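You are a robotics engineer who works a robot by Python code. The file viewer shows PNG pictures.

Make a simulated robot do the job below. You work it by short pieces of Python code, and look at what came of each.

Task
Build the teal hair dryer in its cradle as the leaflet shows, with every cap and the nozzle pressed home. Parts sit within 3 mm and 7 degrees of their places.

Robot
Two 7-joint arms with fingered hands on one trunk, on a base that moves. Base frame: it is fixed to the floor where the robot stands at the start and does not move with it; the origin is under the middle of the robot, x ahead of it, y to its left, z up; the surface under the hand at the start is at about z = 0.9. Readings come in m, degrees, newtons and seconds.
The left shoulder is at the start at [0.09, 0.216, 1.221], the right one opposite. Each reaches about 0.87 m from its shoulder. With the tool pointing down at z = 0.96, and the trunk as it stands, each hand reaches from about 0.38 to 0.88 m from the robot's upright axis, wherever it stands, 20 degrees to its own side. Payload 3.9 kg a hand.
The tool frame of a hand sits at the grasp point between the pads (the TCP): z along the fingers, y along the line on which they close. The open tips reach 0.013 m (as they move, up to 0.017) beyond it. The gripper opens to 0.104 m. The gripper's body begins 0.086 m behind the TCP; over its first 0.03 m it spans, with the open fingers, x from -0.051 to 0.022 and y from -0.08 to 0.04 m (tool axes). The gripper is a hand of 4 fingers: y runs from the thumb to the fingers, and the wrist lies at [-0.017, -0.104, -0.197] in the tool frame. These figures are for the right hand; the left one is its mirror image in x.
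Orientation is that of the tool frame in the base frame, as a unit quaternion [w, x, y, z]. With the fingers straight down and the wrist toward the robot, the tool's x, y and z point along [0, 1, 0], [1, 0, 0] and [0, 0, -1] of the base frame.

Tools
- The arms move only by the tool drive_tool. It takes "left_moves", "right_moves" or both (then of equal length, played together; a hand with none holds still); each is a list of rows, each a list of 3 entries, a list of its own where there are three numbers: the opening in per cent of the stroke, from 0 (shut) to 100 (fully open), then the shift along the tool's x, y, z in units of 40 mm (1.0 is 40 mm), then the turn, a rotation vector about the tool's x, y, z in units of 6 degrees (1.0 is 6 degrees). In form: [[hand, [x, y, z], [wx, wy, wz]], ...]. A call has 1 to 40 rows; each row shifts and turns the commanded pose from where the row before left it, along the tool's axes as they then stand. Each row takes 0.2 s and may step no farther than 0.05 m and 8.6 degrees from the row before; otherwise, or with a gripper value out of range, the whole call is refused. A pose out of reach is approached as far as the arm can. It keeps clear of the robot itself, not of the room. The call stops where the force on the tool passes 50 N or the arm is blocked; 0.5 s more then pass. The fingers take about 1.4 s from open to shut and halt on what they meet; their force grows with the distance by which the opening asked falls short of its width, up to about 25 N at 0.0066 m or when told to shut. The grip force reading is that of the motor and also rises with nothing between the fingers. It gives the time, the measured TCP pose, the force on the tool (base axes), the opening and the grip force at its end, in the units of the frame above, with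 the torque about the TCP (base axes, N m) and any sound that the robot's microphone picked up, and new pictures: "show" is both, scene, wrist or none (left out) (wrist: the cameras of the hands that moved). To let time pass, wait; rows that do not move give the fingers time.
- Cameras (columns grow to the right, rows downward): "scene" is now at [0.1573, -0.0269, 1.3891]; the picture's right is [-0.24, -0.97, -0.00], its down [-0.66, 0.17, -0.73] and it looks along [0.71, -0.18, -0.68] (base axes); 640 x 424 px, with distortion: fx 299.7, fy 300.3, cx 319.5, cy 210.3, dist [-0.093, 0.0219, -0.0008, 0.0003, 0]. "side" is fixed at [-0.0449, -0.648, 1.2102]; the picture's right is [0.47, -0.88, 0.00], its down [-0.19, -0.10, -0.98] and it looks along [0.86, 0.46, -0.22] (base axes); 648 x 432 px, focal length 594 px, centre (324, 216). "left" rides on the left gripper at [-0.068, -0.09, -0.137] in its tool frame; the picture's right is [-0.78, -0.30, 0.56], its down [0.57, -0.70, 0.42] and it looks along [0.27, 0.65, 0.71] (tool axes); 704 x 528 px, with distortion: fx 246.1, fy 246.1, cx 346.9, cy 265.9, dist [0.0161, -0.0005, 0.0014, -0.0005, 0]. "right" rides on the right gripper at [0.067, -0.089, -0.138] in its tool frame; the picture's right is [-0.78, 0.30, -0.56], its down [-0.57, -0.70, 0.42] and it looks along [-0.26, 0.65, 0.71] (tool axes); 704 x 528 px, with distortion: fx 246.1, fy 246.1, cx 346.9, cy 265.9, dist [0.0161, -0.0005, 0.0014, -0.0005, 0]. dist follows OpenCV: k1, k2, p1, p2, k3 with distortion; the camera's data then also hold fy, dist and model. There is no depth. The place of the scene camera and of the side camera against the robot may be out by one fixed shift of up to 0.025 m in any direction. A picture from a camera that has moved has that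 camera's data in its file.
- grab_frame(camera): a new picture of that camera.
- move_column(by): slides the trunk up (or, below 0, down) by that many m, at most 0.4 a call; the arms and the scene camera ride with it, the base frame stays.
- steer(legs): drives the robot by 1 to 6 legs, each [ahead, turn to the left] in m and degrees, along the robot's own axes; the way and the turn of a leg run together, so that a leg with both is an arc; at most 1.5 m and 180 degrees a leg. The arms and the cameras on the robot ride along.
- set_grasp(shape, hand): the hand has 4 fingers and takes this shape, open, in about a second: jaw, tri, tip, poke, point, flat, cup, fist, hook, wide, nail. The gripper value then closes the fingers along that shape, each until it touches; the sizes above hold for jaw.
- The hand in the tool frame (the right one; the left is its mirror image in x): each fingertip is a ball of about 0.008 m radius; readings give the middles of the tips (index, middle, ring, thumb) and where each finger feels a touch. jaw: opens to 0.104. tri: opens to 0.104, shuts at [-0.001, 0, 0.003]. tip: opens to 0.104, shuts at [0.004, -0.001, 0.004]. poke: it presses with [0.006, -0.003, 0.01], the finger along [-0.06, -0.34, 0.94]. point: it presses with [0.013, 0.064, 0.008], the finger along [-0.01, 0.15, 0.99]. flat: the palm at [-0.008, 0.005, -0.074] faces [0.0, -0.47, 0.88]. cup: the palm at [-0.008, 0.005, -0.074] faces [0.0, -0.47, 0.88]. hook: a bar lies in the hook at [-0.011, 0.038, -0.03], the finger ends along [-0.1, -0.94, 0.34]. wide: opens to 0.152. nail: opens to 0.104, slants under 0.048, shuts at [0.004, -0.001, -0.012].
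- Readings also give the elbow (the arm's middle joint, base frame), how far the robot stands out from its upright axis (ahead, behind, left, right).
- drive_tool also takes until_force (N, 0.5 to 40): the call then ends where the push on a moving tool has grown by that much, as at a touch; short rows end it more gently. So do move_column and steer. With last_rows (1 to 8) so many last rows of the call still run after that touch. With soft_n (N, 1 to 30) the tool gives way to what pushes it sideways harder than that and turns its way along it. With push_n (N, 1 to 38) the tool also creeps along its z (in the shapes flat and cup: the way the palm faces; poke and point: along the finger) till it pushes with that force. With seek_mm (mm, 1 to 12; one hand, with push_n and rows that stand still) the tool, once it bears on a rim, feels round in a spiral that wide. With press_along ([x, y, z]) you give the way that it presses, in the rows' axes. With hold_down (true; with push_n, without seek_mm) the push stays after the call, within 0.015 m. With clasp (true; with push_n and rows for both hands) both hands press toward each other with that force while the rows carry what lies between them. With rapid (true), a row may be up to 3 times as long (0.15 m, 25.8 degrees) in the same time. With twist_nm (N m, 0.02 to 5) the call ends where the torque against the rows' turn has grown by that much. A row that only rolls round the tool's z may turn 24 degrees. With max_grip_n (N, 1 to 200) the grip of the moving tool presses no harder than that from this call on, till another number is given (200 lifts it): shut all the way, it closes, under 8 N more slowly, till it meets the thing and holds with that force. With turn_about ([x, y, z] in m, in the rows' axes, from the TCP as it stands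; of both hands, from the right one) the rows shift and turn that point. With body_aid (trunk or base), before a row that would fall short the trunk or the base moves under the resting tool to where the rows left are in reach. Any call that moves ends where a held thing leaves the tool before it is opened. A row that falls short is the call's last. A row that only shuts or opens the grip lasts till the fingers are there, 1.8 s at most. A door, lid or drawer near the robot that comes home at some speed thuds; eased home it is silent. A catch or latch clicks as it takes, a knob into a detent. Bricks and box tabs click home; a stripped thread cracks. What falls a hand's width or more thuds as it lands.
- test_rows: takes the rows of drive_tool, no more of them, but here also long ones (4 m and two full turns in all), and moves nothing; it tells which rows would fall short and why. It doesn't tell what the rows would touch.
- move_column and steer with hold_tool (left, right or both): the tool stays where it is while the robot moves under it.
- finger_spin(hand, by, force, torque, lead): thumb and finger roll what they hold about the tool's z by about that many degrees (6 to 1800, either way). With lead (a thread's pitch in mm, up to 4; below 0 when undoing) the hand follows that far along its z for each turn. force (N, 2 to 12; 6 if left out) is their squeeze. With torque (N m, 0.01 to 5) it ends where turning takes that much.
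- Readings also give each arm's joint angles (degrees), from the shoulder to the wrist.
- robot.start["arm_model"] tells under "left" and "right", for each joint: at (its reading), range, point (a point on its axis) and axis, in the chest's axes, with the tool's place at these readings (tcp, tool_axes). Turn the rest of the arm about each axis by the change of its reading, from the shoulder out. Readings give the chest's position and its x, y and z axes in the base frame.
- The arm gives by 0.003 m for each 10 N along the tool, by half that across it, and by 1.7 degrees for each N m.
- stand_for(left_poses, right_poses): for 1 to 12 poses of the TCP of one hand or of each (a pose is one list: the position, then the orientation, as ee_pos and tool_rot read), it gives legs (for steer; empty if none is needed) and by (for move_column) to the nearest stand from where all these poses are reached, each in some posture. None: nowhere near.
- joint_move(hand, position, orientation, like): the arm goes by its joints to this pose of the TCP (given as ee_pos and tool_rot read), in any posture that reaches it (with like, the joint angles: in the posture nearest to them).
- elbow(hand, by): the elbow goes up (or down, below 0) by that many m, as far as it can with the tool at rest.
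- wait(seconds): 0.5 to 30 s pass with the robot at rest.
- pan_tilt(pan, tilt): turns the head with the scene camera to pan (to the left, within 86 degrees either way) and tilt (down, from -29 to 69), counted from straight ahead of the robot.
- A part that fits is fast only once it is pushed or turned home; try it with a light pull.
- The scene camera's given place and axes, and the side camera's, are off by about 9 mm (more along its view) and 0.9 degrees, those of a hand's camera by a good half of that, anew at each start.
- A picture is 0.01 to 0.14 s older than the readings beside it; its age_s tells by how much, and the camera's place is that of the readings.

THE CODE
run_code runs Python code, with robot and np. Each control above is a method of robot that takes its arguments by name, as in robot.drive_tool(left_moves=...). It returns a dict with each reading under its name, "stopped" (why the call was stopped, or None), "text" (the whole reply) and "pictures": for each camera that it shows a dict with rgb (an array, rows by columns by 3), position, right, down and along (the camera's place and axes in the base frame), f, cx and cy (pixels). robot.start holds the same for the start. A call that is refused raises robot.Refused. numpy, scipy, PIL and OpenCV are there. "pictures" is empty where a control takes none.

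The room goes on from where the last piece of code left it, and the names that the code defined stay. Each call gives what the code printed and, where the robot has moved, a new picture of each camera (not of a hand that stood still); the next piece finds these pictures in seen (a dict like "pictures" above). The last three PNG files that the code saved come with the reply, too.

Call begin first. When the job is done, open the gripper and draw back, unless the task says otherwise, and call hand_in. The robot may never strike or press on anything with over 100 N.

Request:
begin()

```text
The code runs in /workdir/runs/start0.
clock: 0.0
left_ee_pos: [0.6059, -0.03, 1.1872]
left_tool_rot: [0.0, 0.707, 0.707, 0.0]
left_contact_force: [0.2, 0.3, -0.3]
left_moment: [0.03, 0.0, 0.04]
left_width: 0.1037
left_finger_force: 0.0
left_shape: jaw
left_fingertips: [[-0.0124, 0.0588, 0.0029], [0.0103, 0.0604, 0.0037], [0.0348, 0.0595, 0.0001], [-0.0001, -0.0605, 0.0007]]
left_joint angles: [102.8, 42.7, -67.5, 77.7, -105.3, 85.1, -123.0]
left_elbow: [0.3525, 0.2879, 1.3212]
right_ee_pos: [0.3861, -0.4247, 1.1603]
right_tool_rot: [0.0, 0.707, 0.707, 0.0]
right_contact_force: [0.0, 0.2, -0.1]
right_moment: [0.01, -0.01, -0.03]
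right_width: 0.1036
right_finger_force: 0.1
right_shape: jaw
right_fingertips: [[0.0125, 0.059, 0.0034], [-0.0111, 0.0594, 0.0042], [-0.0354, 0.0586, 0.0001], [0.0004, -0.0611, 0.0012]]
right_joint angles: [1.5, 56.8, 46.8, 137.0, 75.2, -113.2, 21.9]
right_elbow: [0.0969, -0.4755, 1.0594]
trunk travel left (down, up): [-0.65, 0.29]
robot x, y, heading: [0.001, 0.0028, -0.1]
stands out: [0.683, 0.235, 0.359, 0.551]
chest position: [0.0006, -0.0, 1.1969]
chest axes: [[1.0, 0.0, -0.0002], [0.0, 1.0, 0.0001], [0.0002, -0.0001, 1.0]]
head pan, tilt: [-14.0, 43.2]
at 0 s; pictures: scene, right, left, side
```

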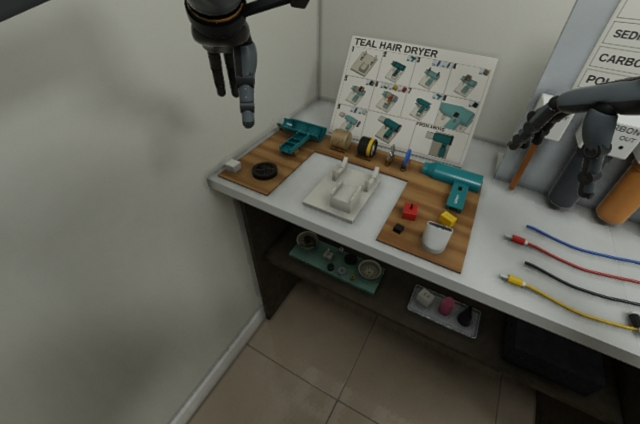

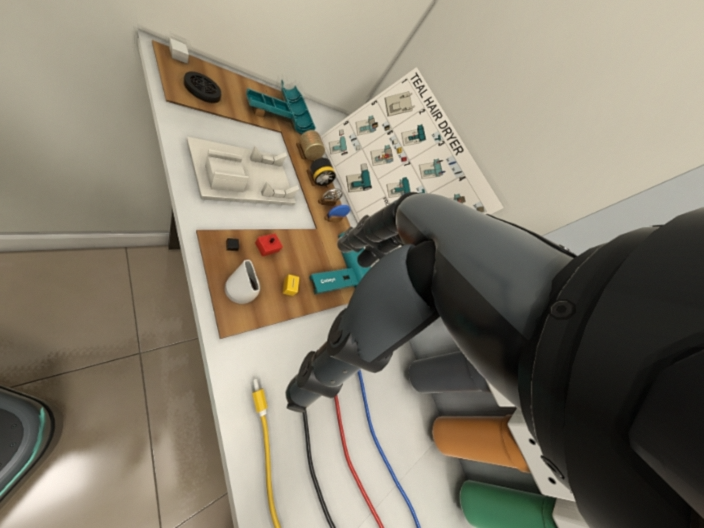

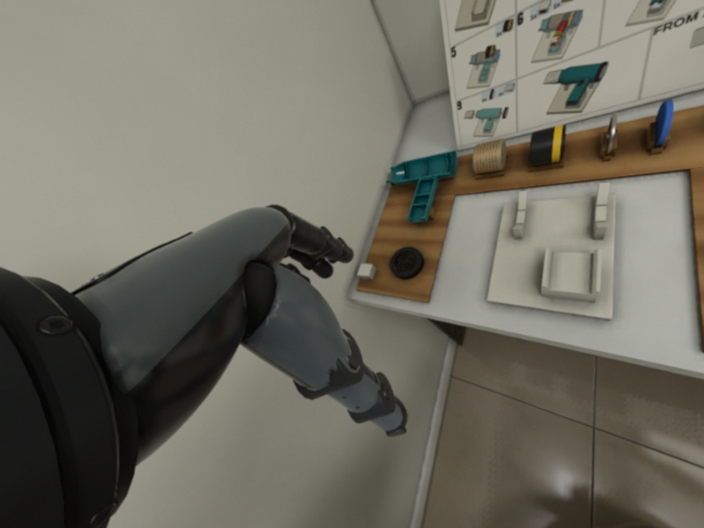

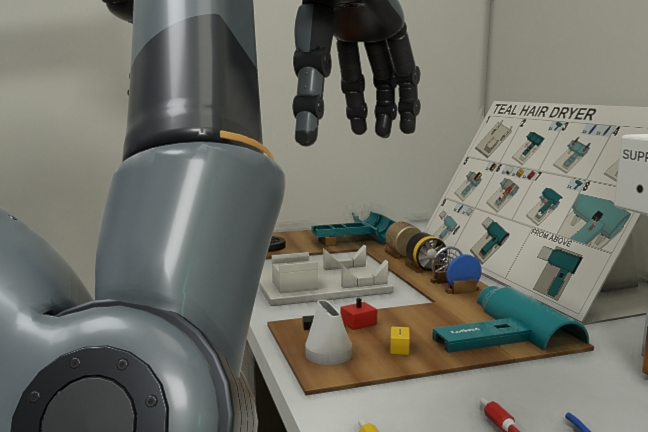

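```python
import numpy as np, cv2
from PIL import Image
print(robot.start.keys())
print(robot.start['arm_model'])
for k,v in robot.start['pictures'].items():
    print(k,{a:b for a,b in v.items() if a!='rgb'})
def crop(p,box,s,name):
    im=Image.fromarray(p['rgb']).crop(box); im=im.resize((int(im.width*s),int(im.height*s)),Image.LANCZOS); im.save(name)
P=robot.start['pictures']
crop(P['scene'],(200,20,520,290),4,'a.png')
crop(P['side'],(250,90,648,400),3,'b.png')
crop(P['left'],(340,0,704,330),3,'c.png')
import time
```

```text
dict_keys(['stopped', 'text', 'clock', 'left_ee_pos', 'left_tool_rot', 'left_contact_force', 'left_moment', 'left_width', 'left_finger_force', 'left_shape', 'left_fingertips', 'left_joint angles', 'left_elbow', 'right_ee_pos', 'right_tool_rot', 'right_contact_force', 'right_moment', 'right_width', 'right_finger_force', 'right_shape', 'right_fingertips', 'right_joint angles', 'right_elbow', 'trunk travel left (down, up)', 'robot x, y, heading', 'stands out', 'chest position', 'chest axes', 'head pan, tilt', 'pictures', 'arm_model'])
{'left': {'at': [102.79, 42.75, -67.51, 77.69, -105.3, 85.08, -122.97], 'range': [[-66.0, 170.0], [-23.0, 147.0], [-147.0, 147.0], [2.0, 144.0], [-164.0, 164.0], [-115.0, 115.0], [-172.0, 172.0]], 'point': [[0.0698, 0.1537, 0.0001], [0.0898, 0.2158, 0.024], [0.1661, 0.2464, 0.0516], [0.3533, 0.2902, 0.1219], [0.4298, 0.2152, 0.1581], [0.5009, -0.012, 0.1868], [0.534, -0.012, 0.1428]], 'axis': [[0.0001, -0.9554, -0.2954], [-0.2216, -0.2881, 0.9316], [-0.8797, -0.3532, -0.3184], [0.3657, -0.0743, -0.9278], [-0.4847, 0.8358, -0.2579], [0.67, 0.5443, 0.5049], [-0.6019, 0.0001, 0.7986]], 'slides': [False, False, False, False, False, False, False], 'tcp': [0.6053, -0.0288, -0.0098], 'tool_axes': [[0.0, 1.0, -0.0001], [1.0,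 0.0, 0.0001], [0.0001, -0.0001, -1.0]]}, 'right': {'at': [1.48, 56.83, 46.83, 136.98, 75.15, -113.21, 21.93], 'range': [[-66.0, 170.0], [-23.0, 147.0], [-147.0, 147.0], [2.0, 144.0], [-164.0, 164.0], [-115.0, 115.0], [-172.0, 172.0]], 'point': [[0.0698, -0.1534, 0.0001], [0.0703, -0.2229, 0.0001], [0.0721, -0.2955, -0.0473], [0.0961, -0.4767, -0.1393], [0.1596, -0.4648, -0.0465], [0.2807, -0.4424, 0.1592], [0.3138, -0.4424, 0.1153]], 'axis': [[-0.0001, -0.9553, 0.2956], [-0.9997, -0.0077, -0.0249], [0.02, -0.837, -0.5468], [-0.7405, -0.3799, 0.5544], [0.4436, 0.3433, 0.8278], [0.2982, -0.9276, 0.2249], [0.6019, -0.0001, -0.7985]], 'slides': [False, False, False, False, False, False, False], 'tcp': [0.3852, -0.4256, -0.0373], 'tool_axes': [[0.0001, 1.0, -0.0001], [1.0, -0.0001, 0.0002], [0.0002, -0.0001, -1.0]]}}
scene {'position': array([ 0.1573, -0.0269,  1.3891]), 'right': array([-2.420e-01, -9.703e-01, -1.000e-04]), 'down': array([-0.664 ,  0.1657, -0.7292]), 'along': array([ 0.7075, -0.1764, -0.6843]), 'f': 299.7, 'cx': 319.5, 'cy': 210.3, 'fy': 300.3, 'dist': array([-0.093 ,  0.0219, -0.0008,  0.0003,  0.    ]), 'model': 'radial', 'age_s': 0.133}
right {'position': array([ 0.2971, -0.3592,  1.298 ]), 'right': array([ 0.2966, -0.7761,  0.5564]), 'down': array([-0.7019, -0.5722, -0.4241]), 'along': array([ 0.6476, -0.2648, -0.7146]), 'f': 246.1, 'cx': 346.9, 'cy': 265.9, 'fy': 246.1, 'dist': array([ 0.0161, -0.0005,  0.0014, -0.0005,  0.    ]), 'model': 'radial', 'age_s': 0.132}
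left {'position': array([ 0.5163, -0.0981,  1.3257]), 'right': array([-0.2959, -0.7758, -0.5573]), 'down': array([-0.7016,  0.5724, -0.4243]), 'along': array([ 0.6482,  0.2655, -0.7136]), 'f': 246.1, 'cx': 346.9, 'cy': 265.9, 'fy': 246.1, 'dist': array([ 0.0161, -0.0005,  0.0014, -0.0005,  0.    ]), 'model': 'radial', 'age_s': 0.138}
side {'position': array([-0.0449, -0.648 ,  1.2102]), 'right': array([ 0.4734, -0.8809,  0.    ]), 'down': array([-0.1896, -0.1019, -0.9766]), 'along': array([ 0.8602,  0.4623, -0.2153]), 'f': 593.5, 'cx': 324.0, 'cy': 216.0, 'age_s': 0.115}
at 0 s; pictures: a.png, b.png, c.png
```

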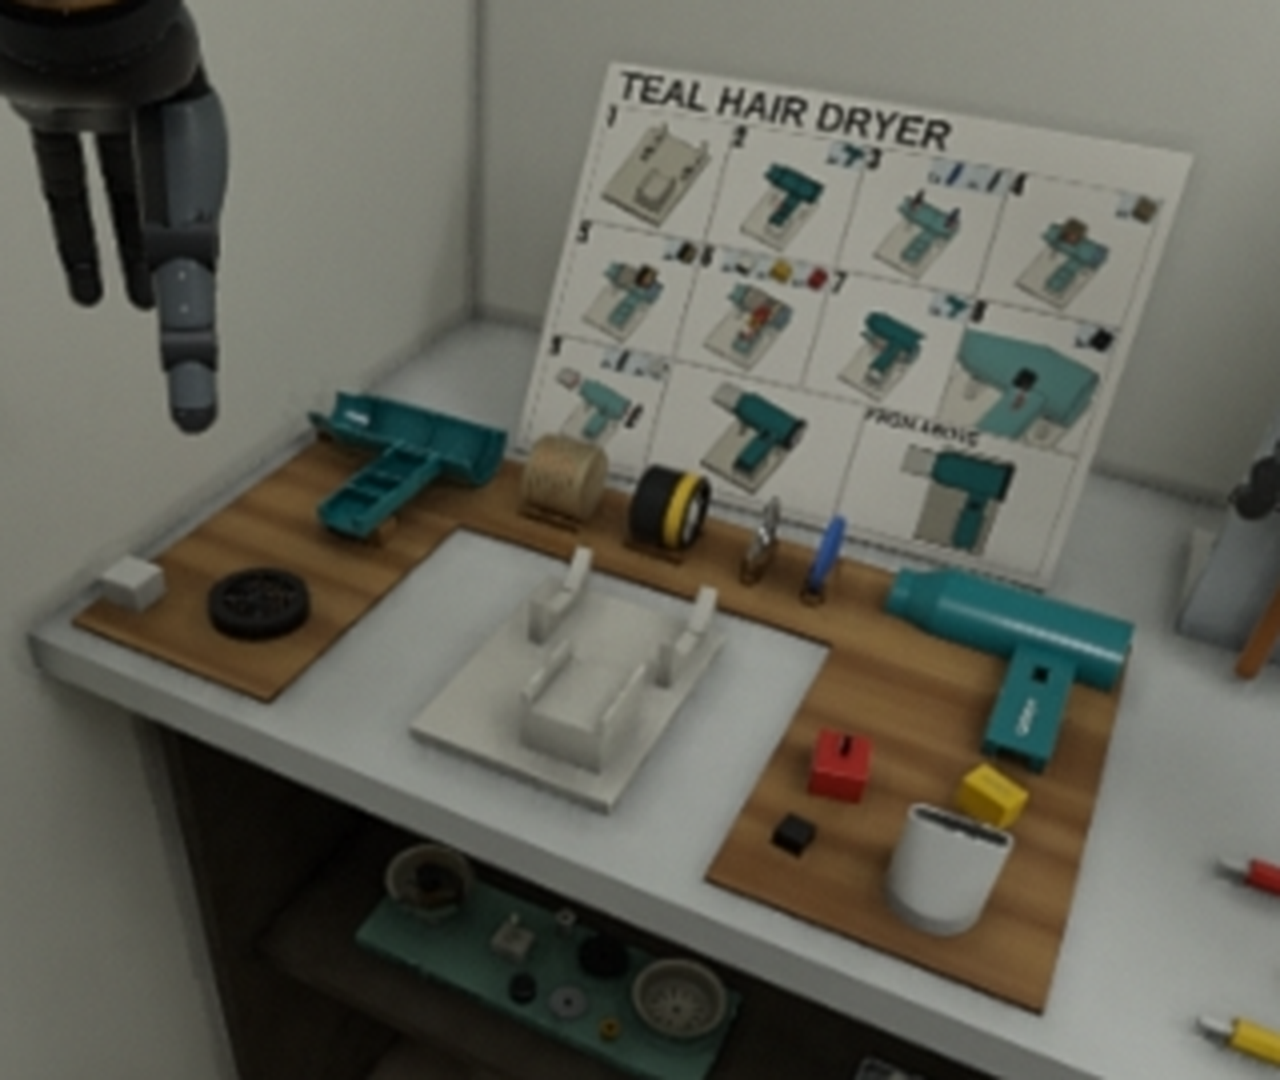

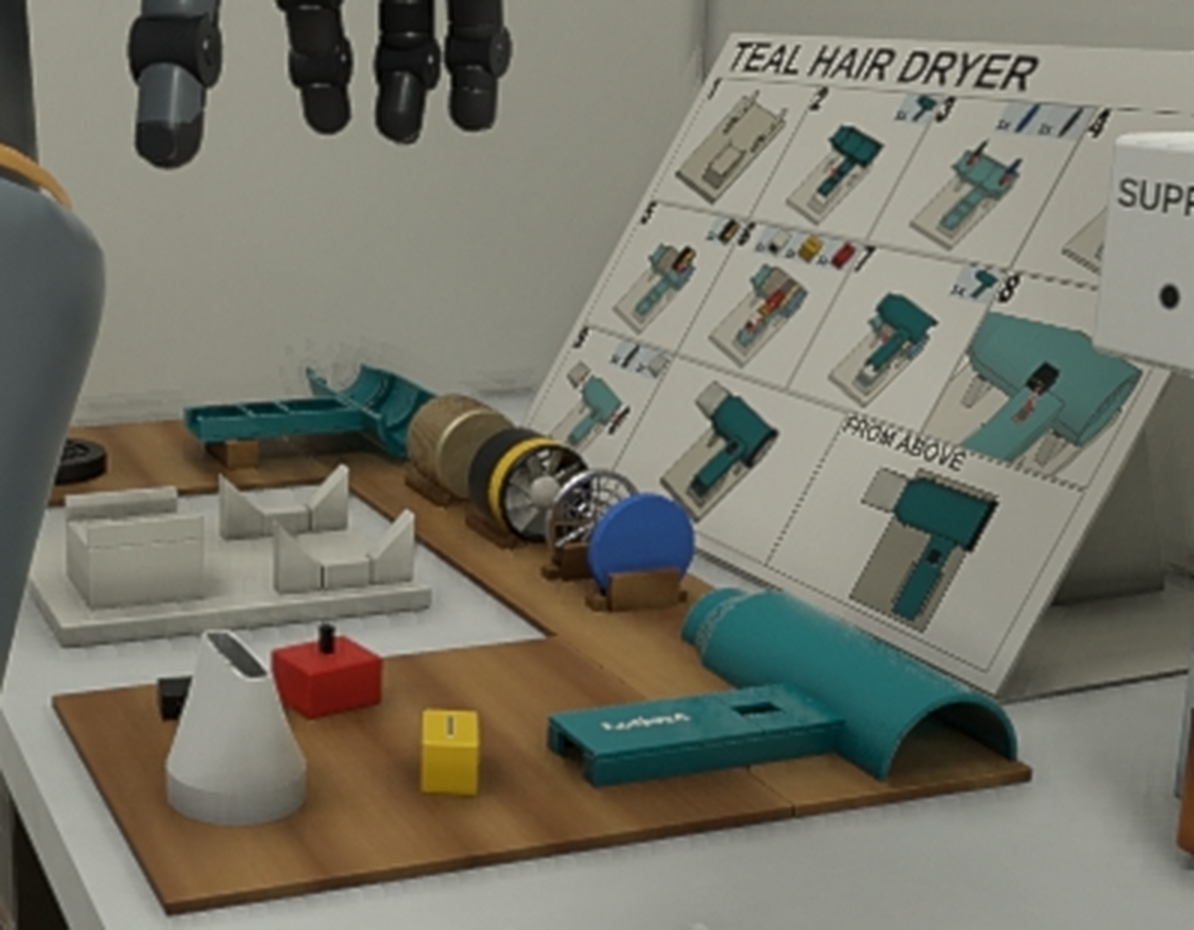

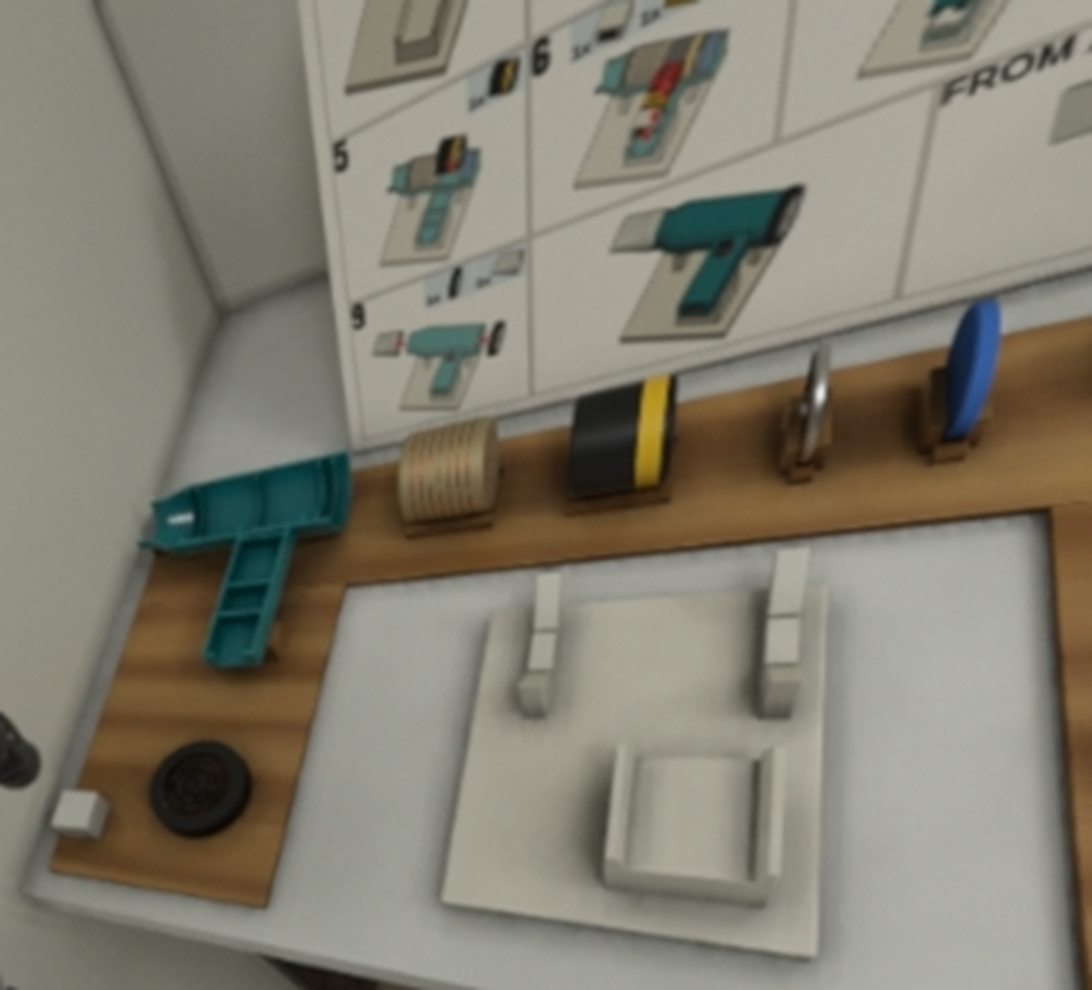

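```python
src = r'''
import numpy as np, cv2, time, pickle
from PIL import Image
from scipy.spatial.transform import Rotation as Rot
np.set_printoptions(precision=4,suppress=True,linewidth=160)
def q2R(q): return Rot.from_quat([q[1],q[2],q[3],q[0]]).as_matrix()
def R2q(R):
    q=Rot.from_matrix(R).as_quat(); return [float(q[3]),float(q[0]),float(q[1]),float(q[2])]
def rv(v): return Rot.from_rotvec(np.radians(np.array(v,float))).as_matrix()
def Rx(a): return rv([a,0,0])
def Ry(a): return rv([0,a,0])
def Rz(a): return rv([0,0,a])
R0=np.array([[0,1,0],[1,0,0],[0,0,-1.]])
def Kd(p):
    K=np.array([[p['f'],0,p['cx']],[0,p.get('fy',p['f']),p['cy']],[0,0,1.]]); return K,np.array(p.get('dist',np.zeros(5)),float)
def camR(p):
    M=np.array([p['right'],p['down'],p['along']]).T
    u,_,vt=np.linalg.svd(M); return u@vt
def ray(p,uv):
    K,d=Kd(p); n=cv2.undistortPointsIter(np.array(uv,float).reshape(-1,1,2),K,d,None,None,(3,50,1e-9)).reshape(-1,2)
    v=np.c_[n,np.ones(len(n))]@camR(p).T; v/=np.linalg.norm(v,axis=1)[:,None]
    return v if np.ndim(uv)>1 else v[0]
def onz(p,uv,z):
    v=ray(p,uv); o=np.array(p['position']); t=(z-o[2])/v[...,2]; return o+v*np.array(t)[...,None]
def onplane(p,uv,n,c):
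    v=ray(p,uv); o=np.array(p['position']); n=np.array(n,float); t=((np.array(c)-o)@n)/(v@n); return o+v*np.array(t)[...,None]
def proj(p,X):
    K,d=Kd(p); Y=(np.array(X,float).reshape(-1,3)-p['position'])@camR(p)
    uv=cv2.projectPoints(Y,np.zeros(3),np.zeros(3),K,d)[0].reshape(-1,2); return uv if np.ndim(X)>1 else uv[0]
def tri(obs):
    A=np.zeros((3,3));b=np.zeros(3)
    for p,uv in obs:
        v=ray(p,uv);M=np.eye(3)-np.outer(v,v);A+=M;b+=M@p['position']
    X=np.linalg.solve(A,b); return X,[np.round(proj(p,X)-uv,1) for p,uv in obs]
def crop(p,box,s,name,grid=0):
    a=p['rgb'] if isinstance(p,dict) else p
    im=Image.fromarray(a).crop(box); im=im.resize((int(im.width*s),int(im.height*s)),Image.BICUBIC)
    if grid:
        a=np.array(im)
        for x in range(int(np.ceil(box[0]/grid))*grid,box[2],grid):
            X=int((x+.5-box[0])*s); cv2.line(a,(X,0),(X,8),(255,0,0),1); cv2.putText(a,str(x),(X+2,20),0,.4,(255,0,0),1)
            for y in range(int(np.ceil(box[1]/grid))*grid,box[3],grid):
                Y=int((y+.5-box[1])*s); cv2.drawMarker(a,(X,Y),(255,0,0),0,5,1)
        for y in range(int(np.ceil(box[1]/grid))*grid,box[3],grid):
            Y=int((y+.5-box[1])*s); cv2.putText(a,str(y),(2,Y-2),0,.4,(255,0,0),1)
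        im=Image.fromarray(a)
    im.save(name)
'''
open('h1.py','w').write(src); exec(src)
S=P['scene'];L=P['left'];Rr=P['right'];SD=P['side']
def c1(x,y): return (200+x/4-.5,20+y/4-.5)
def c2(x,y): return (250+x/3-.5,90+y/3-.5)
def c3(x,y): return (340+x/3-.5,y/3-.5)
for n,o in dict(cradleFL=[(S,c1(413,730)),(L,c3(443,900)),(Rr,(188,138))],cradleFR=[(S,c1(607,800)),(L,c3(815,952)),(SD,c2(62,630)),(Rr,(202,196))],
  leafTL=[(S,c1(612,63)),(SD,c2(730,33)),(Rr,(416,68))], leafBR=[(S,c1(1045,590)),(SD,c2(997,695))],matFL=[(S,c1(75,622)),(L,c3(52,868)),(Rr,(152,41))],
  matFR=[(S,c1(1043,1010)),(SD,c2(168,908)),(Rr,(219,338))],matin=[(S,c1(830,645)),(SD,c2(555,635)),(L,c3(1050,510))]).items(): print(n,tri(o))
for n,uv in dict(shellL=(410,440),white=(132,580),cap=(258,603),heater=(565,480),fan=(670,510),grille=(765,540),blue=(828,555),shellU=(1020,625),red=(840,770),yel=(992,797),knob=(793,833),noz=(940,890)).items(): print(n,onz(S,c1(*uv),0.915))
```

```text
cradleFL (array([ 0.6608, -0.1251,  0.9272]), [array([5.2, 2.3]), array([-6.8,  1.3]), array([ 0. , -3.4])])
cradleFR (array([ 0.5791, -0.2179,  0.9274]), [array([6.7, 2.3]), array([-11.6,  -2.5]), array([-8.4,  1.5]), array([ 4.6, -3.4])])
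leafTL (array([ 1.1322, -0.3781,  1.1678]), [array([ 0.8, -0.4]), array([-3.4,  7.1]), array([ 4.7, -4.1])])
leafBR (array([ 0.7453, -0.5977,  0.9053]), [array([ 1.1, -2.6]), array([-3.2,  5.1])])
matFL (array([0.8222, 0.066 , 0.9194]), [array([5.3, 3.2]), array([-5.9,  1. ]), array([ 0.7, -2.1])])
matFR (array([ 0.4076, -0.374 ,  0.9145]), [array([2.6, 1.9]), array([-9.3,  3.1]), array([ 8. , -5.7])])
matin (array([ 0.6904, -0.4093,  0.9199]), [array([6.3, 0.3]), array([-8.9,  3.1]), array([-14.5,  -4.1])])
shellL [ 1.0352 -0.1868  0.915 ]
white [0.8872 0.0416 0.915 ]
cap [ 0.8374 -0.0415  0.915 ]
heater [ 0.9428 -0.2908  0.915 ]
fan [ 0.8819 -0.3546  0.915 ]
grille [ 0.827  -0.4076  0.915 ]
blue [ 0.7983 -0.4441  0.915 ]
shellU [ 0.6909 -0.5346  0.915 ]
red [ 0.5914 -0.3499  0.915 ]
yel [ 0.5494 -0.4255  0.915 ]
knob [ 0.5518 -0.3019  0.915 ]
noz [ 0.4943 -0.3604  0.915 ]
at 0 s; pictures: none, as the robot has not moved
```

```python
r=robot.pan_tilt(pan=40,tilt=45); print(r['text']); p1=r['pictures']['scene']; Image.fromarray(p1['rgb']).save('a.png')
r=robot.pan_tilt(pan=-65,tilt=45); p2=r['pictures']['scene']; Image.fromarray(p2['rgb']).save('b.png')
r=robot.pan_tilt(pan=-20,tilt=35); p3=r['pictures']['scene']
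```

```text
clock: 1.6
left_ee_pos: [0.6059, -0.03, 1.1872]
left_tool_rot: [0.0, 0.707, 0.707, 0.0]
left_contact_force: [0.4, -0.3, 0.9]
left_moment: [-0.03, -0.02, -0.01]
left_width: 0.1037
left_finger_force: 0.1
left_shape: jaw
left_fingertips: [[-0.0124, 0.0588, 0.0029], [0.0103, 0.0604, 0.0037], [0.0348, 0.0595, 0.0001], [-0.0001, -0.0605, 0.0007]]
left_joint angles: [102.8, 42.7, -67.5, 77.7, -105.3, 85.1, -123.0]
left_elbow: [0.3525, 0.2879, 1.3212]
right_ee_pos: [0.3861, -0.4247, 1.1603]
right_tool_rot: [0.0, 0.707, 0.707, 0.0]
right_contact_force: [-0.3, -0.6, -0.9]
right_moment: [0.04, 0.0, 0.0]
right_width: 0.1036
right_finger_force: 0.0
right_shape: jaw
right_fingertips: [[0.0125, 0.059, 0.0034], [-0.0111, 0.0594, 0.0042], [-0.0354, 0.0586, 0.0001], [0.0004, -0.0611, 0.0012]]
right_joint angles: [1.5, 56.8, 46.8, 137.0, 75.2, -113.2, 21.9]
right_elbow: [0.0969, -0.4755, 1.0594]
trunk travel left (down, up): [-0.65, 0.29]
robot x, y, heading: [0.001, 0.0028, -0.1]
stands out: [0.683, 0.235, 0.359, 0.551]
chest position: [0.0006, -0.0, 1.1969]
chest axes: [[1.0, 0.0, -0.0002], [0.0, 1.0, 0.0001], [0.0002, -0.0001, 1.0]]
head pan, tilt: [39.9, 45.1]
at 5 s; pictures: scene, side, a.png, b.png
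```

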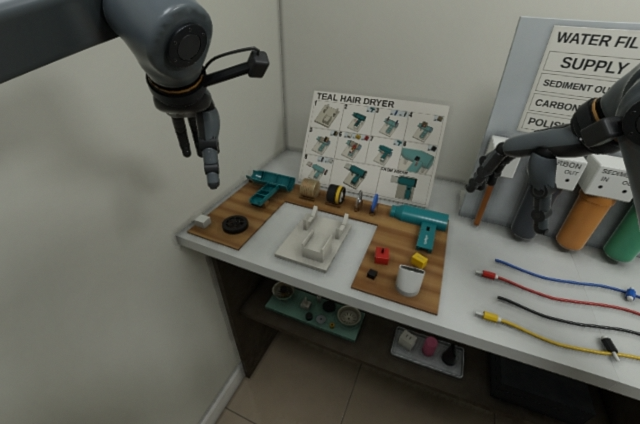

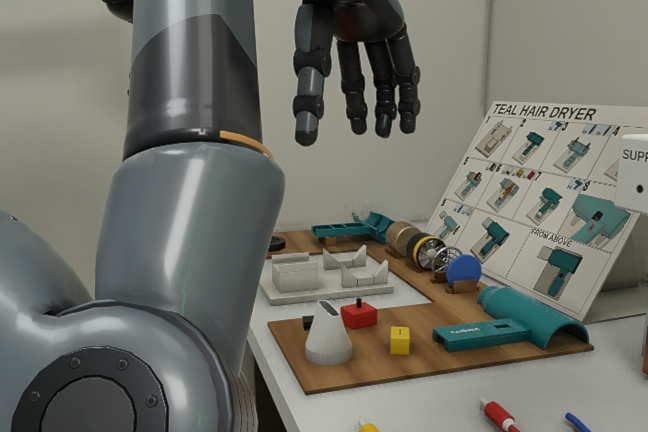

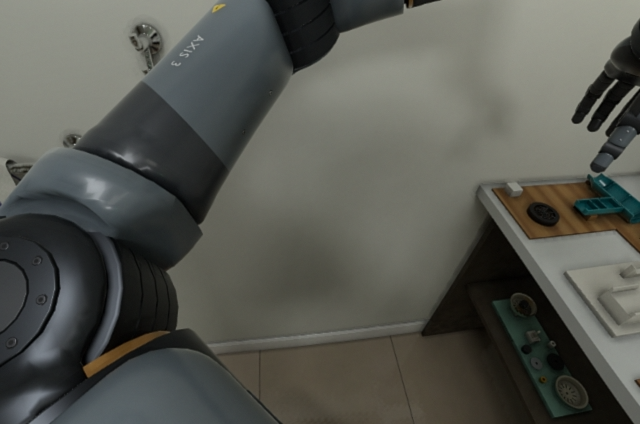

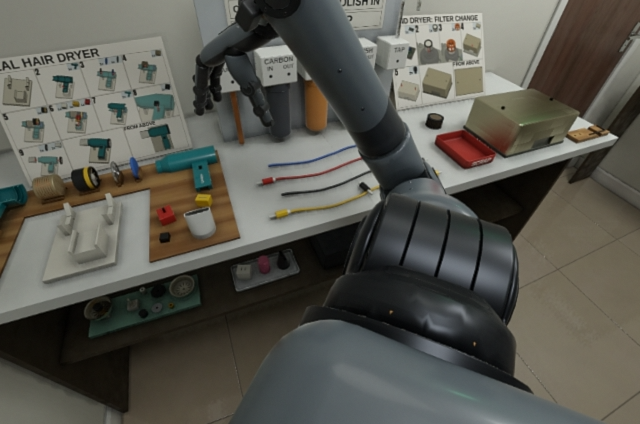

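```python
a=onz(p1,(215,354),0);b=onz(p1,(420,332),0);print('wall foot',a,b)
e1=onz(p1,(478,186),.91);e2=onz(p1,(638,394),.91);print(e1,e2)
e3=onz(p2,(0,315),.91);e4=onz(p2,(610,141),.91);print(e3,e4)
e5=onz(p3,(177,236),.91);e6=onz(p3,(639,386),.91);print(e5,e6)
for u,v in [(a,b),(e2,e1),(e4,e3),(e6,e5)]:
    d=v-u;print(np.degrees(np.arctan2(d[1],d[0])))
print(p1['position'],p2['position'],p3['position'])
Tt=Rz(-43)
for x in [a,b,e1,e2,e3,e4,e5,e6]: print(x@Tt)
```

```text
wall foot [0.1875 0.7311 0.    ] [0.8751 0.0697 0.    ]
[0.8177 0.1238 0.91  ] [ 0.5045 -0.2343  0.91  ]
[ 0.7013 -0.0487  0.91  ] [-0.4238 -1.2102  0.91  ]
[0.8463 0.1087 0.91  ] [ 0.1705 -0.6069  0.91  ]
-43.88811958253736
48.823721713157745
45.912229875801096
46.63687404173206
[0.133  0.0691 1.3856] [ 0.0957 -0.0981  1.3856] [ 0.1622 -0.0409  1.4057]
[-0.3614  0.6626  0.    ]
[0.5925 0.6478 0.    ]
[0.5136 0.6482 0.91  ]
[0.5288 0.1727 0.91  ]
[0.5461 0.4427 0.91  ]
[ 0.5154 -1.1741  0.91  ]
[0.5448 0.6567 0.91  ]
[ 0.5386 -0.3276  0.91  ]
at 5 s; pictures: none, as the robot has not moved
```

```python
src = r'''
from scipy.optimize import least_squares
AM=robot.start['arm_model']
HD=-43.5
TT=Rz(HD)   # table axes in base
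def t2b(p): return np.array(p,float)@TT.T
def b2t(p): return np.array(p,float)@TT
ST={'r':robot.start}
def upd(r): ST['r']=r; return r
def fk(h,q):
    m=AM[h];R=np.eye(3);t=np.zeros(3);pts=[]
    for i in range(7):
        a=np.array(m['axis'][i]);a=a/np.linalg.norm(a);p=np.array(m['point'][i]);pts.append(R@p+t)
        Ri=rv(a*(q[i]-m['at'][i]));t=R@(p-Ri@p)+t;R=R@Ri
    return R@np.array(m['tcp'])+t,R@np.array(m['tool_axes']).T,np.array(pts)
def chest():
    r=ST['r'];return b2t(r['chest position']),TT.T@np.array(r['chest axes']).T
def fkT(h,q,ch=None):
    c,C=ch or chest();p,R,pts=fk(h,q);return C@p+c,C@R,pts@C.T+c
def ik(h,p,R,q0,ch=None,w=1e-4):
    lo,hi=np.array(AM[h]['range']).T;q0=np.clip(np.array(q0,float),lo+2.1,hi-2.1)
    def f(q):
        a,B,_=fkT(h,q,ch);return np.r_[(a-p)*10,Rot.from_matrix(B@R.T).as_rotvec(),w*(q-q0)]
    s=least_squares(f,q0,bounds=(lo+2,hi-2));return s.x,np.linalg.norm(s.fun[:6])
def pose(h):
    r=ST['r'];return b2t(r[h+'_ee_pos']),TT.T@q2R(r[h+'_tool_rot'])
def brief(h=None):
    r=ST['r']
    for k in ([h] if h else ['left','right']):
        p,R=pose(k)
        print(k,'p',p,'y',np.round(R[:,1],3),'z',np.round(R[:,2],3),'F',np.round(b2t(r[k+'_contact_force']),1),'M',np.round(b2t(r[k+'_moment']),2),'w',r[k+'_width'],'g',r[k+'_finger_force'],'elb',np.round(b2t(r[k+'_elbow']),2),'q',r[k+'_joint angles'])
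    ex=[l for l in r['text'].split('\n') if not l.startswith(('clock','left_','right_','trunk travel','robot x','stands out','chest ','head pan')) or 'touch' in l.split(':')[0]]
    if r['stopped'] or ex: print('  STOP:',r['stopped'],ex)
def mkrows(p0,Ra,p1,Rb,g,step=0.03,ang=6.,n=None):
    d=np.array(p1)-p0;w=Rot.from_matrix(Ra.T@Rb).as_rotvec()
    n=n or max(1,int(np.ceil(np.linalg.norm(d)/step)),int(np.ceil(np.degrees(np.linalg.norm(w))/ang)))
    rows=[];R=Ra.copy();dR=Rot.from_rotvec(w/n).as_matrix()
    for i in range(n):
        rows.append([float(g),(R.T@d/n/0.04).tolist(),(np.degrees(w/n)/6).tolist()]);R=R@dR
    return rows
G={'left':100,'right':100}
def drive(h,rows,**kw):
    return upd(robot.drive_tool(**{h+'_moves':rows},**kw))
def go(h,p=None,R=None,g=None,step=0.03,ang=6.,pr=True,n=None,hold=0,**kw):
    p0,Ra=pose(h)
    if g is not None: G[h]=g
    rows=mkrows(p0,Ra,p0 if p is None else np.array(p,float),Ra if R is None else R,G[h],step,ang,n)
    rows+=[[float(G[h]),[0,0,0],[0,0,0]]]*hold
    for i in range(0,len(rows),40):
        r=drive(h,rows[i:i+40],**kw)
        if r['stopped']: break
    if pr: brief(h)
    return r
def test(h,p,R):
    p0,Ra=pose(h);return robot.test_rows(**{h+'_moves':mkrows(p0,Ra,np.array(p,float),R,G[h],0.05,8)[:40]})['text']
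def toT(p):
    q=dict(p)
    for k in ['position','right','down','along']: q[k]=b2t(p[k])
    return q
def Rd(yaw): return Rz(yaw)@R0   # fingers down, tool y at this yaw in table axes
'''
open('h2.py','w').write(src); exec(src)
upd(r)
for h in ['left','right']:
    print(fkT(h,r[h+'_joint angles'])); brief(h)
print(onz(Rr,(52,440),0.25),onz(Rr,(30,480),0.25),onz(Rr,(20,395),0.25))
for n,uv,z in [('shellL',(410,440),.93),('white',(132,580),.92),('cap',(258,603),.92),('heater',(565,480),.945),('fan',(670,510),.945),('grille',(765,540),.945),('blue',(828,555),.945),('shellU',(1020,625),.93),('red',(840,770),.92),('yel',(992,797),.92),('knob',(793,833),.915),('noz',(940,890),.92),('crad',(620,625),.93)]: print(n,b2t(onz(S,c1(*uv),z)))
```

```text
(array([0.4594, 0.3957, 1.1869]), array([[-0.6874,  0.7263, -0.0007],
       [ 0.7263,  0.6874,  0.0003],
       [ 0.0007, -0.0003, -1.    ]]), array([[-0.0547,  0.16  ,  1.197 ],
       [-0.083 ,  0.2188,  1.2209],
       [-0.0486,  0.2935,  1.2485],
       [ 0.0572,  0.454 ,  1.3188],
       [ 0.1643,  0.4521,  1.3549],
       [ 0.3722,  0.336 ,  1.3836],
       [ 0.3962,  0.3588,  1.3396]]))
left p [0.4602 0.3953 1.1872] y [0.725 0.688 0.   ] z [ 0.  0. -1.] F [-0.2 -0.7  0.8] M [-0.   -0.01  0.02] w 0.1037 g 0.0 elb [0.06 0.45 1.32] q [102.8, 42.7, -67.5, 77.7, -105.3, 85.1, -123.0]
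(array([ 0.5726, -0.0428,  1.1593]), array([[-0.6896,  0.7242, -0.0003],
       [ 0.7242,  0.6896,  0.0002],
       [ 0.0004, -0.0001, -1.    ]]), array([[ 0.1567, -0.0628,  1.197 ],
       [ 0.2049, -0.1129,  1.197 ],
       [ 0.2561, -0.1643,  1.1495],
       [ 0.3983, -0.2791,  1.0574],
       [ 0.4361, -0.2268,  1.1502],
       [ 0.5086, -0.1271,  1.3559],
       [ 0.5326, -0.1043,  1.3119]]))
right p [ 0.5724 -0.0423  1.1603] y [0.725 0.688 0.   ] z [ 0.  0. -1.] F [-0.5 -0.8  0.7] M [-0.01  0.01  0.02] w 0.1036 g 0.0 elb [ 0.4  -0.28  1.06] q [1.5, 56.8, 46.8, 137.0, 75.2, -113.2, 21.9]
[ 0.1847 -0.2033  0.25  ] [ 0.1142 -0.2283  0.25  ] [ 0.2403 -0.0761  0.25  ]
shellL [0.8559 0.5616 0.93  ]
white [0.6099 0.635  0.92  ]
cap [0.6307 0.5415 0.92  ]
heater [0.8366 0.4159 0.945 ]
fan [0.8363 0.3333 0.945 ]
grille [0.8331 0.2619 0.945 ]
blue [0.8371 0.2186 0.945 ]
shellU [0.8459 0.0878 0.93  ]
red [0.6642 0.1525 0.92  ]
yel [0.6855 0.0697 0.92  ]
knob [0.6081 0.1609 0.915 ]
noz [0.6016 0.079  0.92  ]
crad [0.7146 0.3152 0.93  ]
at 5 s; pictures: none, as the robot has not moved
```

```python
r=upd(robot.steer(legs=[[0,-43.5],[-0.10,0],[0,24],[0.246,0],[0,-24],[0.09,0]]))
print(r['robot x, y, heading'],r['stands out'],chest());brief()
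r=upd(robot.pan_tilt(pan=18,tilt=42))
```

```text
[0.2224, -0.0698, -42.7] [0.682, 0.236, 0.359, 0.551] (array([0.2097, 0.1029, 1.1975]), array([[ 0.9999, -0.0141, -0.0006],
       [ 0.0141,  0.9999,  0.    ],
       [ 0.0005,  0.    ,  1.    ]]))
left p [0.8158 0.0828 1.1871] y [1.    0.014 0.   ] z [ 0.  0. -1.] F [-0.6 -0.2  0.3] M [-0.04 -0.03 -0.03] w 0.1037 g 0.0 elb [0.56 0.4  1.32] q [102.8, 42.7, -67.5, 77.6, -105.3, 85.1, -123.0]
right p [ 0.6011 -0.3176  1.1584] y [1.    0.014 0.   ] z [ 0.  0. -1.] F [-0.1  0.9 -0.4] M [-0.01  0.    0.01] w 0.1036 g 0.0 elb [ 0.31 -0.37  1.06] q [1.5, 56.9, 46.8, 136.9, 75.2, -113.2, 21.9]
at 15 s; pictures: scene, right, left, side
```

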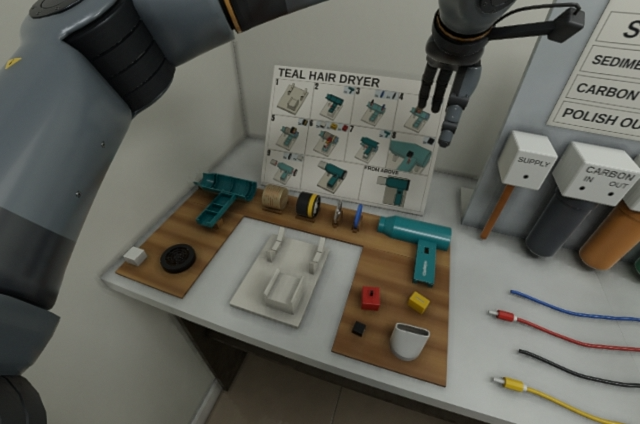

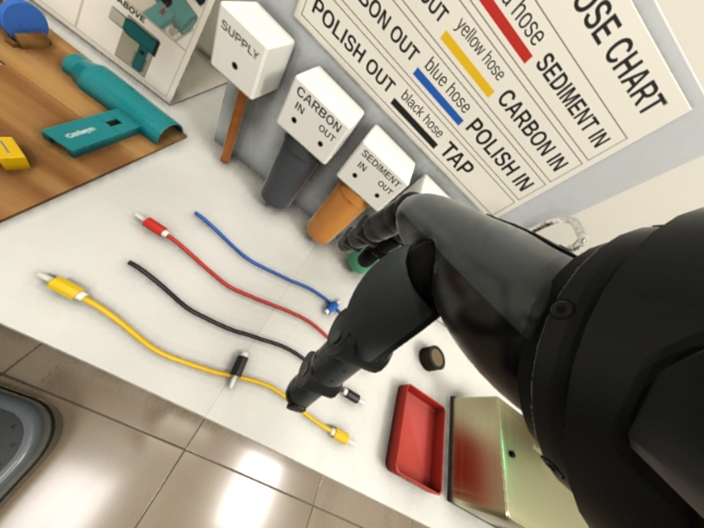

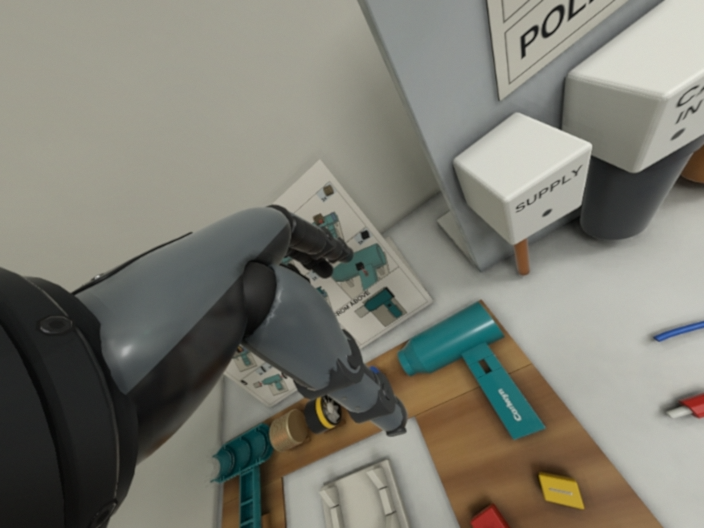

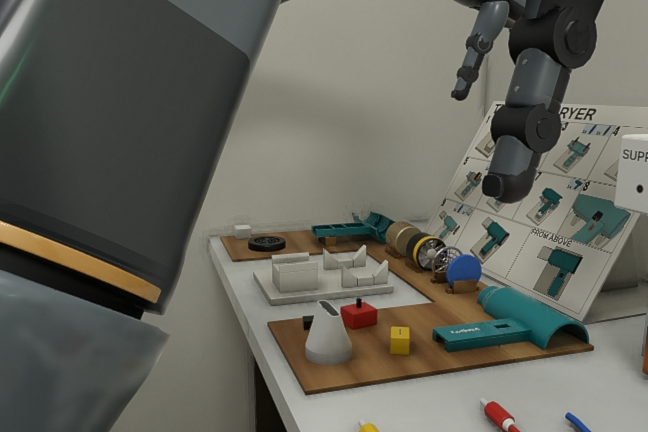

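```python
S2=toT(seen['scene']);L2=toT(seen['left']);SDt=toT(SD);St=toT(S);Rt=toT(Rr);Lt=toT(L);p2t=toT(p2);p3t=toT(p3)
print('TL',tri([(S2,(274.5,65)),(St,c1(612,63)),(Rt,(416,68))]))
print('TR',tri([(S2,(457,82)),(St,c1(1192,157)),(L2,(321,159)),(p2t,(161,37))]))
print('BR',tri([(S2,(424,216)),(St,c1(1045,590)),(L2,(434,302)),(SDt,c2(997,695))]))
CAM={}
for h,pp in [('left',L),('right',Rr)]:
    R_=q2R(robot.start[h+'_tool_rot']);t_=np.array(robot.start[h+'_ee_pos'])
    CAM[h]=(R_.T@(pp['position']-t_),R_.T@camR(pp));print(CAM[h])
def lookpose(h,cpos,d,uv,Rref):
    t,C=CAM[h];v=C@np.array([(uv[0]-346.9)/246.1,(uv[1]-265.9)/246.1,1]);v/=np.linalg.norm(v)
    d=np.array(d,float)/np.linalg.norm(d);a=Rref@v;ax=np.cross(a,d);an=np.degrees(np.arctan2(np.linalg.norm(ax),a@d))
    R=rv(ax/np.linalg.norm(ax)*an)@Rref;return np.array(cpos)-R@t,R
d=np.array([0.887,0,-0.46]);c=np.array([1.02,0.22,1.04])
for Y in [0.15,0.3,0.42]:
    c[1]=Y;p,R=lookpose('left',c-d*0.22,d,(520,200),Rd(0));print(p,R[:,1],R[:,2],test('left',p,R))
```

```text
TL (array([1.0834, 0.5069, 1.1631]), [array([-1.3,  2.4]), array([0.4, 1.1]), array([ 3.3, -2.4])])
TR (array([1.0602, 0.0681, 1.1756]), [array([-0.8,  4.2]), array([ 7.1, -0.9]), array([-14.3,   2.2]), array([1.1, 2.8])])
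BR (array([0.9264, 0.0644, 0.9149]), [array([2.5, 1.3]), array([6. , 0.7]), array([-12.2,  -1.3]), array([-10.7,   5. ])])
(array([-0.0681, -0.0896, -0.1385]), array([[-0.7758,  0.5724,  0.2655],
       [-0.2959, -0.7016,  0.6482],
       [ 0.5573,  0.4243,  0.7137]]))
(array([ 0.0655, -0.089 , -0.1377]), array([[-0.7762, -0.5722, -0.2648],
       [ 0.2966, -0.7019,  0.6476],
       [-0.5564,  0.4241,  0.7145]]))
[0.9367 0.2706 1.0719] [0.8244 0.2658 0.4997] [ 0.4456  0.2397 -0.8626] every row is in reach
left fingertips at the last pose, as now bent (base frame): [[0.909, -0.482, 1.098], [0.919, -0.461, 1.099], [0.927, -0.439, 1.105], [0.82, -0.426, 1.041]]
[0.9367 0.4206 1.0719] [0.8244 0.2658 0.4997] [ 0.4456  0.2397 -0.8626] every row is in reach
left fingertips at the last pose, as now bent (base frame): [[1.012, -0.373, 1.098], [1.022, -0.353, 1.099], [1.03, -0.33, 1.105], [0.923, -0.317, 1.041]]
[0.9367 0.5406 1.0719] [0.8244 0.2658 0.4997] [ 0.4456  0.2397 -0.8626] every row is in reach
left fingertips at the last pose, as now bent (base frame): [[1.095, -0.286, 1.098], [1.105, -0.265, 1.1], [1.112, -0.243, 1.105], [1.005, -0.23, 1.042]]
at 15 s; pictures: scene, side
```

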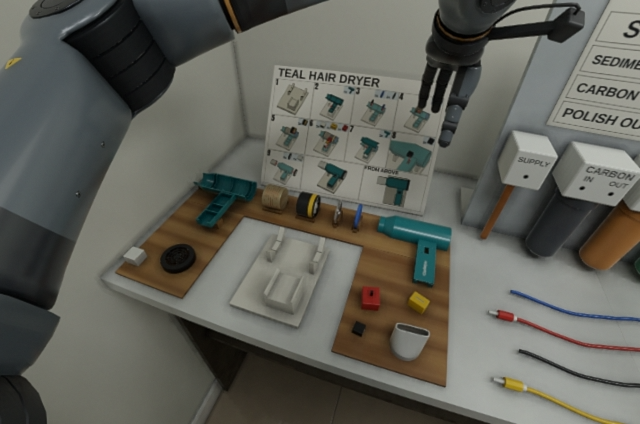

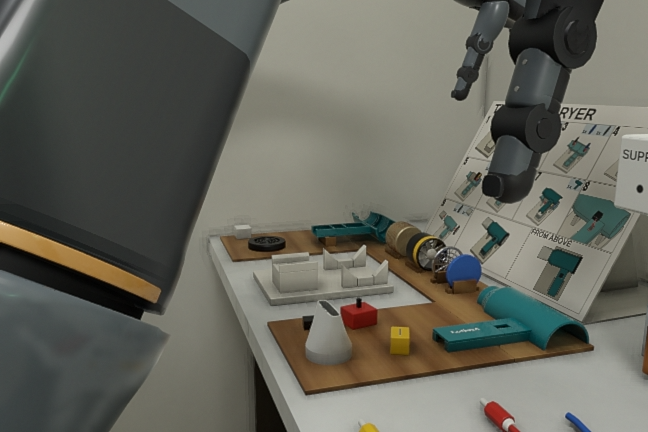

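```python
VIEWS=[]
def snap(h,tag=''):
    r=robot.grab_frame(camera=h);p=toT(r['pictures'][h]);p['cam']=h;p['tag']=tag
    if h in('left','right'): p['tp'],p['tR']=pose(h)
    VIEWS.append(p);return p
c=np.array([1.01,0.17,1.05]);p,R=lookpose('left',c-d*0.24,d,(520,200),Rd(0))
go('left',g=0,hold=6)
go('left',p,R)
v=snap('left','leaf1');crop(v,(304,0,704,400),3,'a.png')
```

```text
left p [0.8161 0.0825 1.1868] y [1.    0.014 0.   ] z [ 0.  0. -1.] F [ 0.3 -0.3 -0.4] M [0.01 0.02 0.  ] w 0.0 g 25.0 elb [0.56 0.4  1.32] q [102.8, 42.8, -67.5, 77.7, -105.3, 85.1, -123.0]
  STOP: None ["left joints allow a turn about the tool's z of: [40.0, -80.0]"]
left p [0.9067 0.2915 1.091 ] y [0.822 0.268 0.502] z [ 0.447  0.242 -0.861] F [-0.2 -0.3 -0.6] M [ 0.01  0.01 -0.02] w 0.0 g 25.4 elb [0.52 0.5  1.28] q [91.9, 62.3, -81.3, 97.9, -144.6, 74.9, -96.8]
  STOP: None ["left joints allow a turn about the tool's z of: [50.0, -320.0]"]
at 23 s; pictures: scene, left, side, a.png
```

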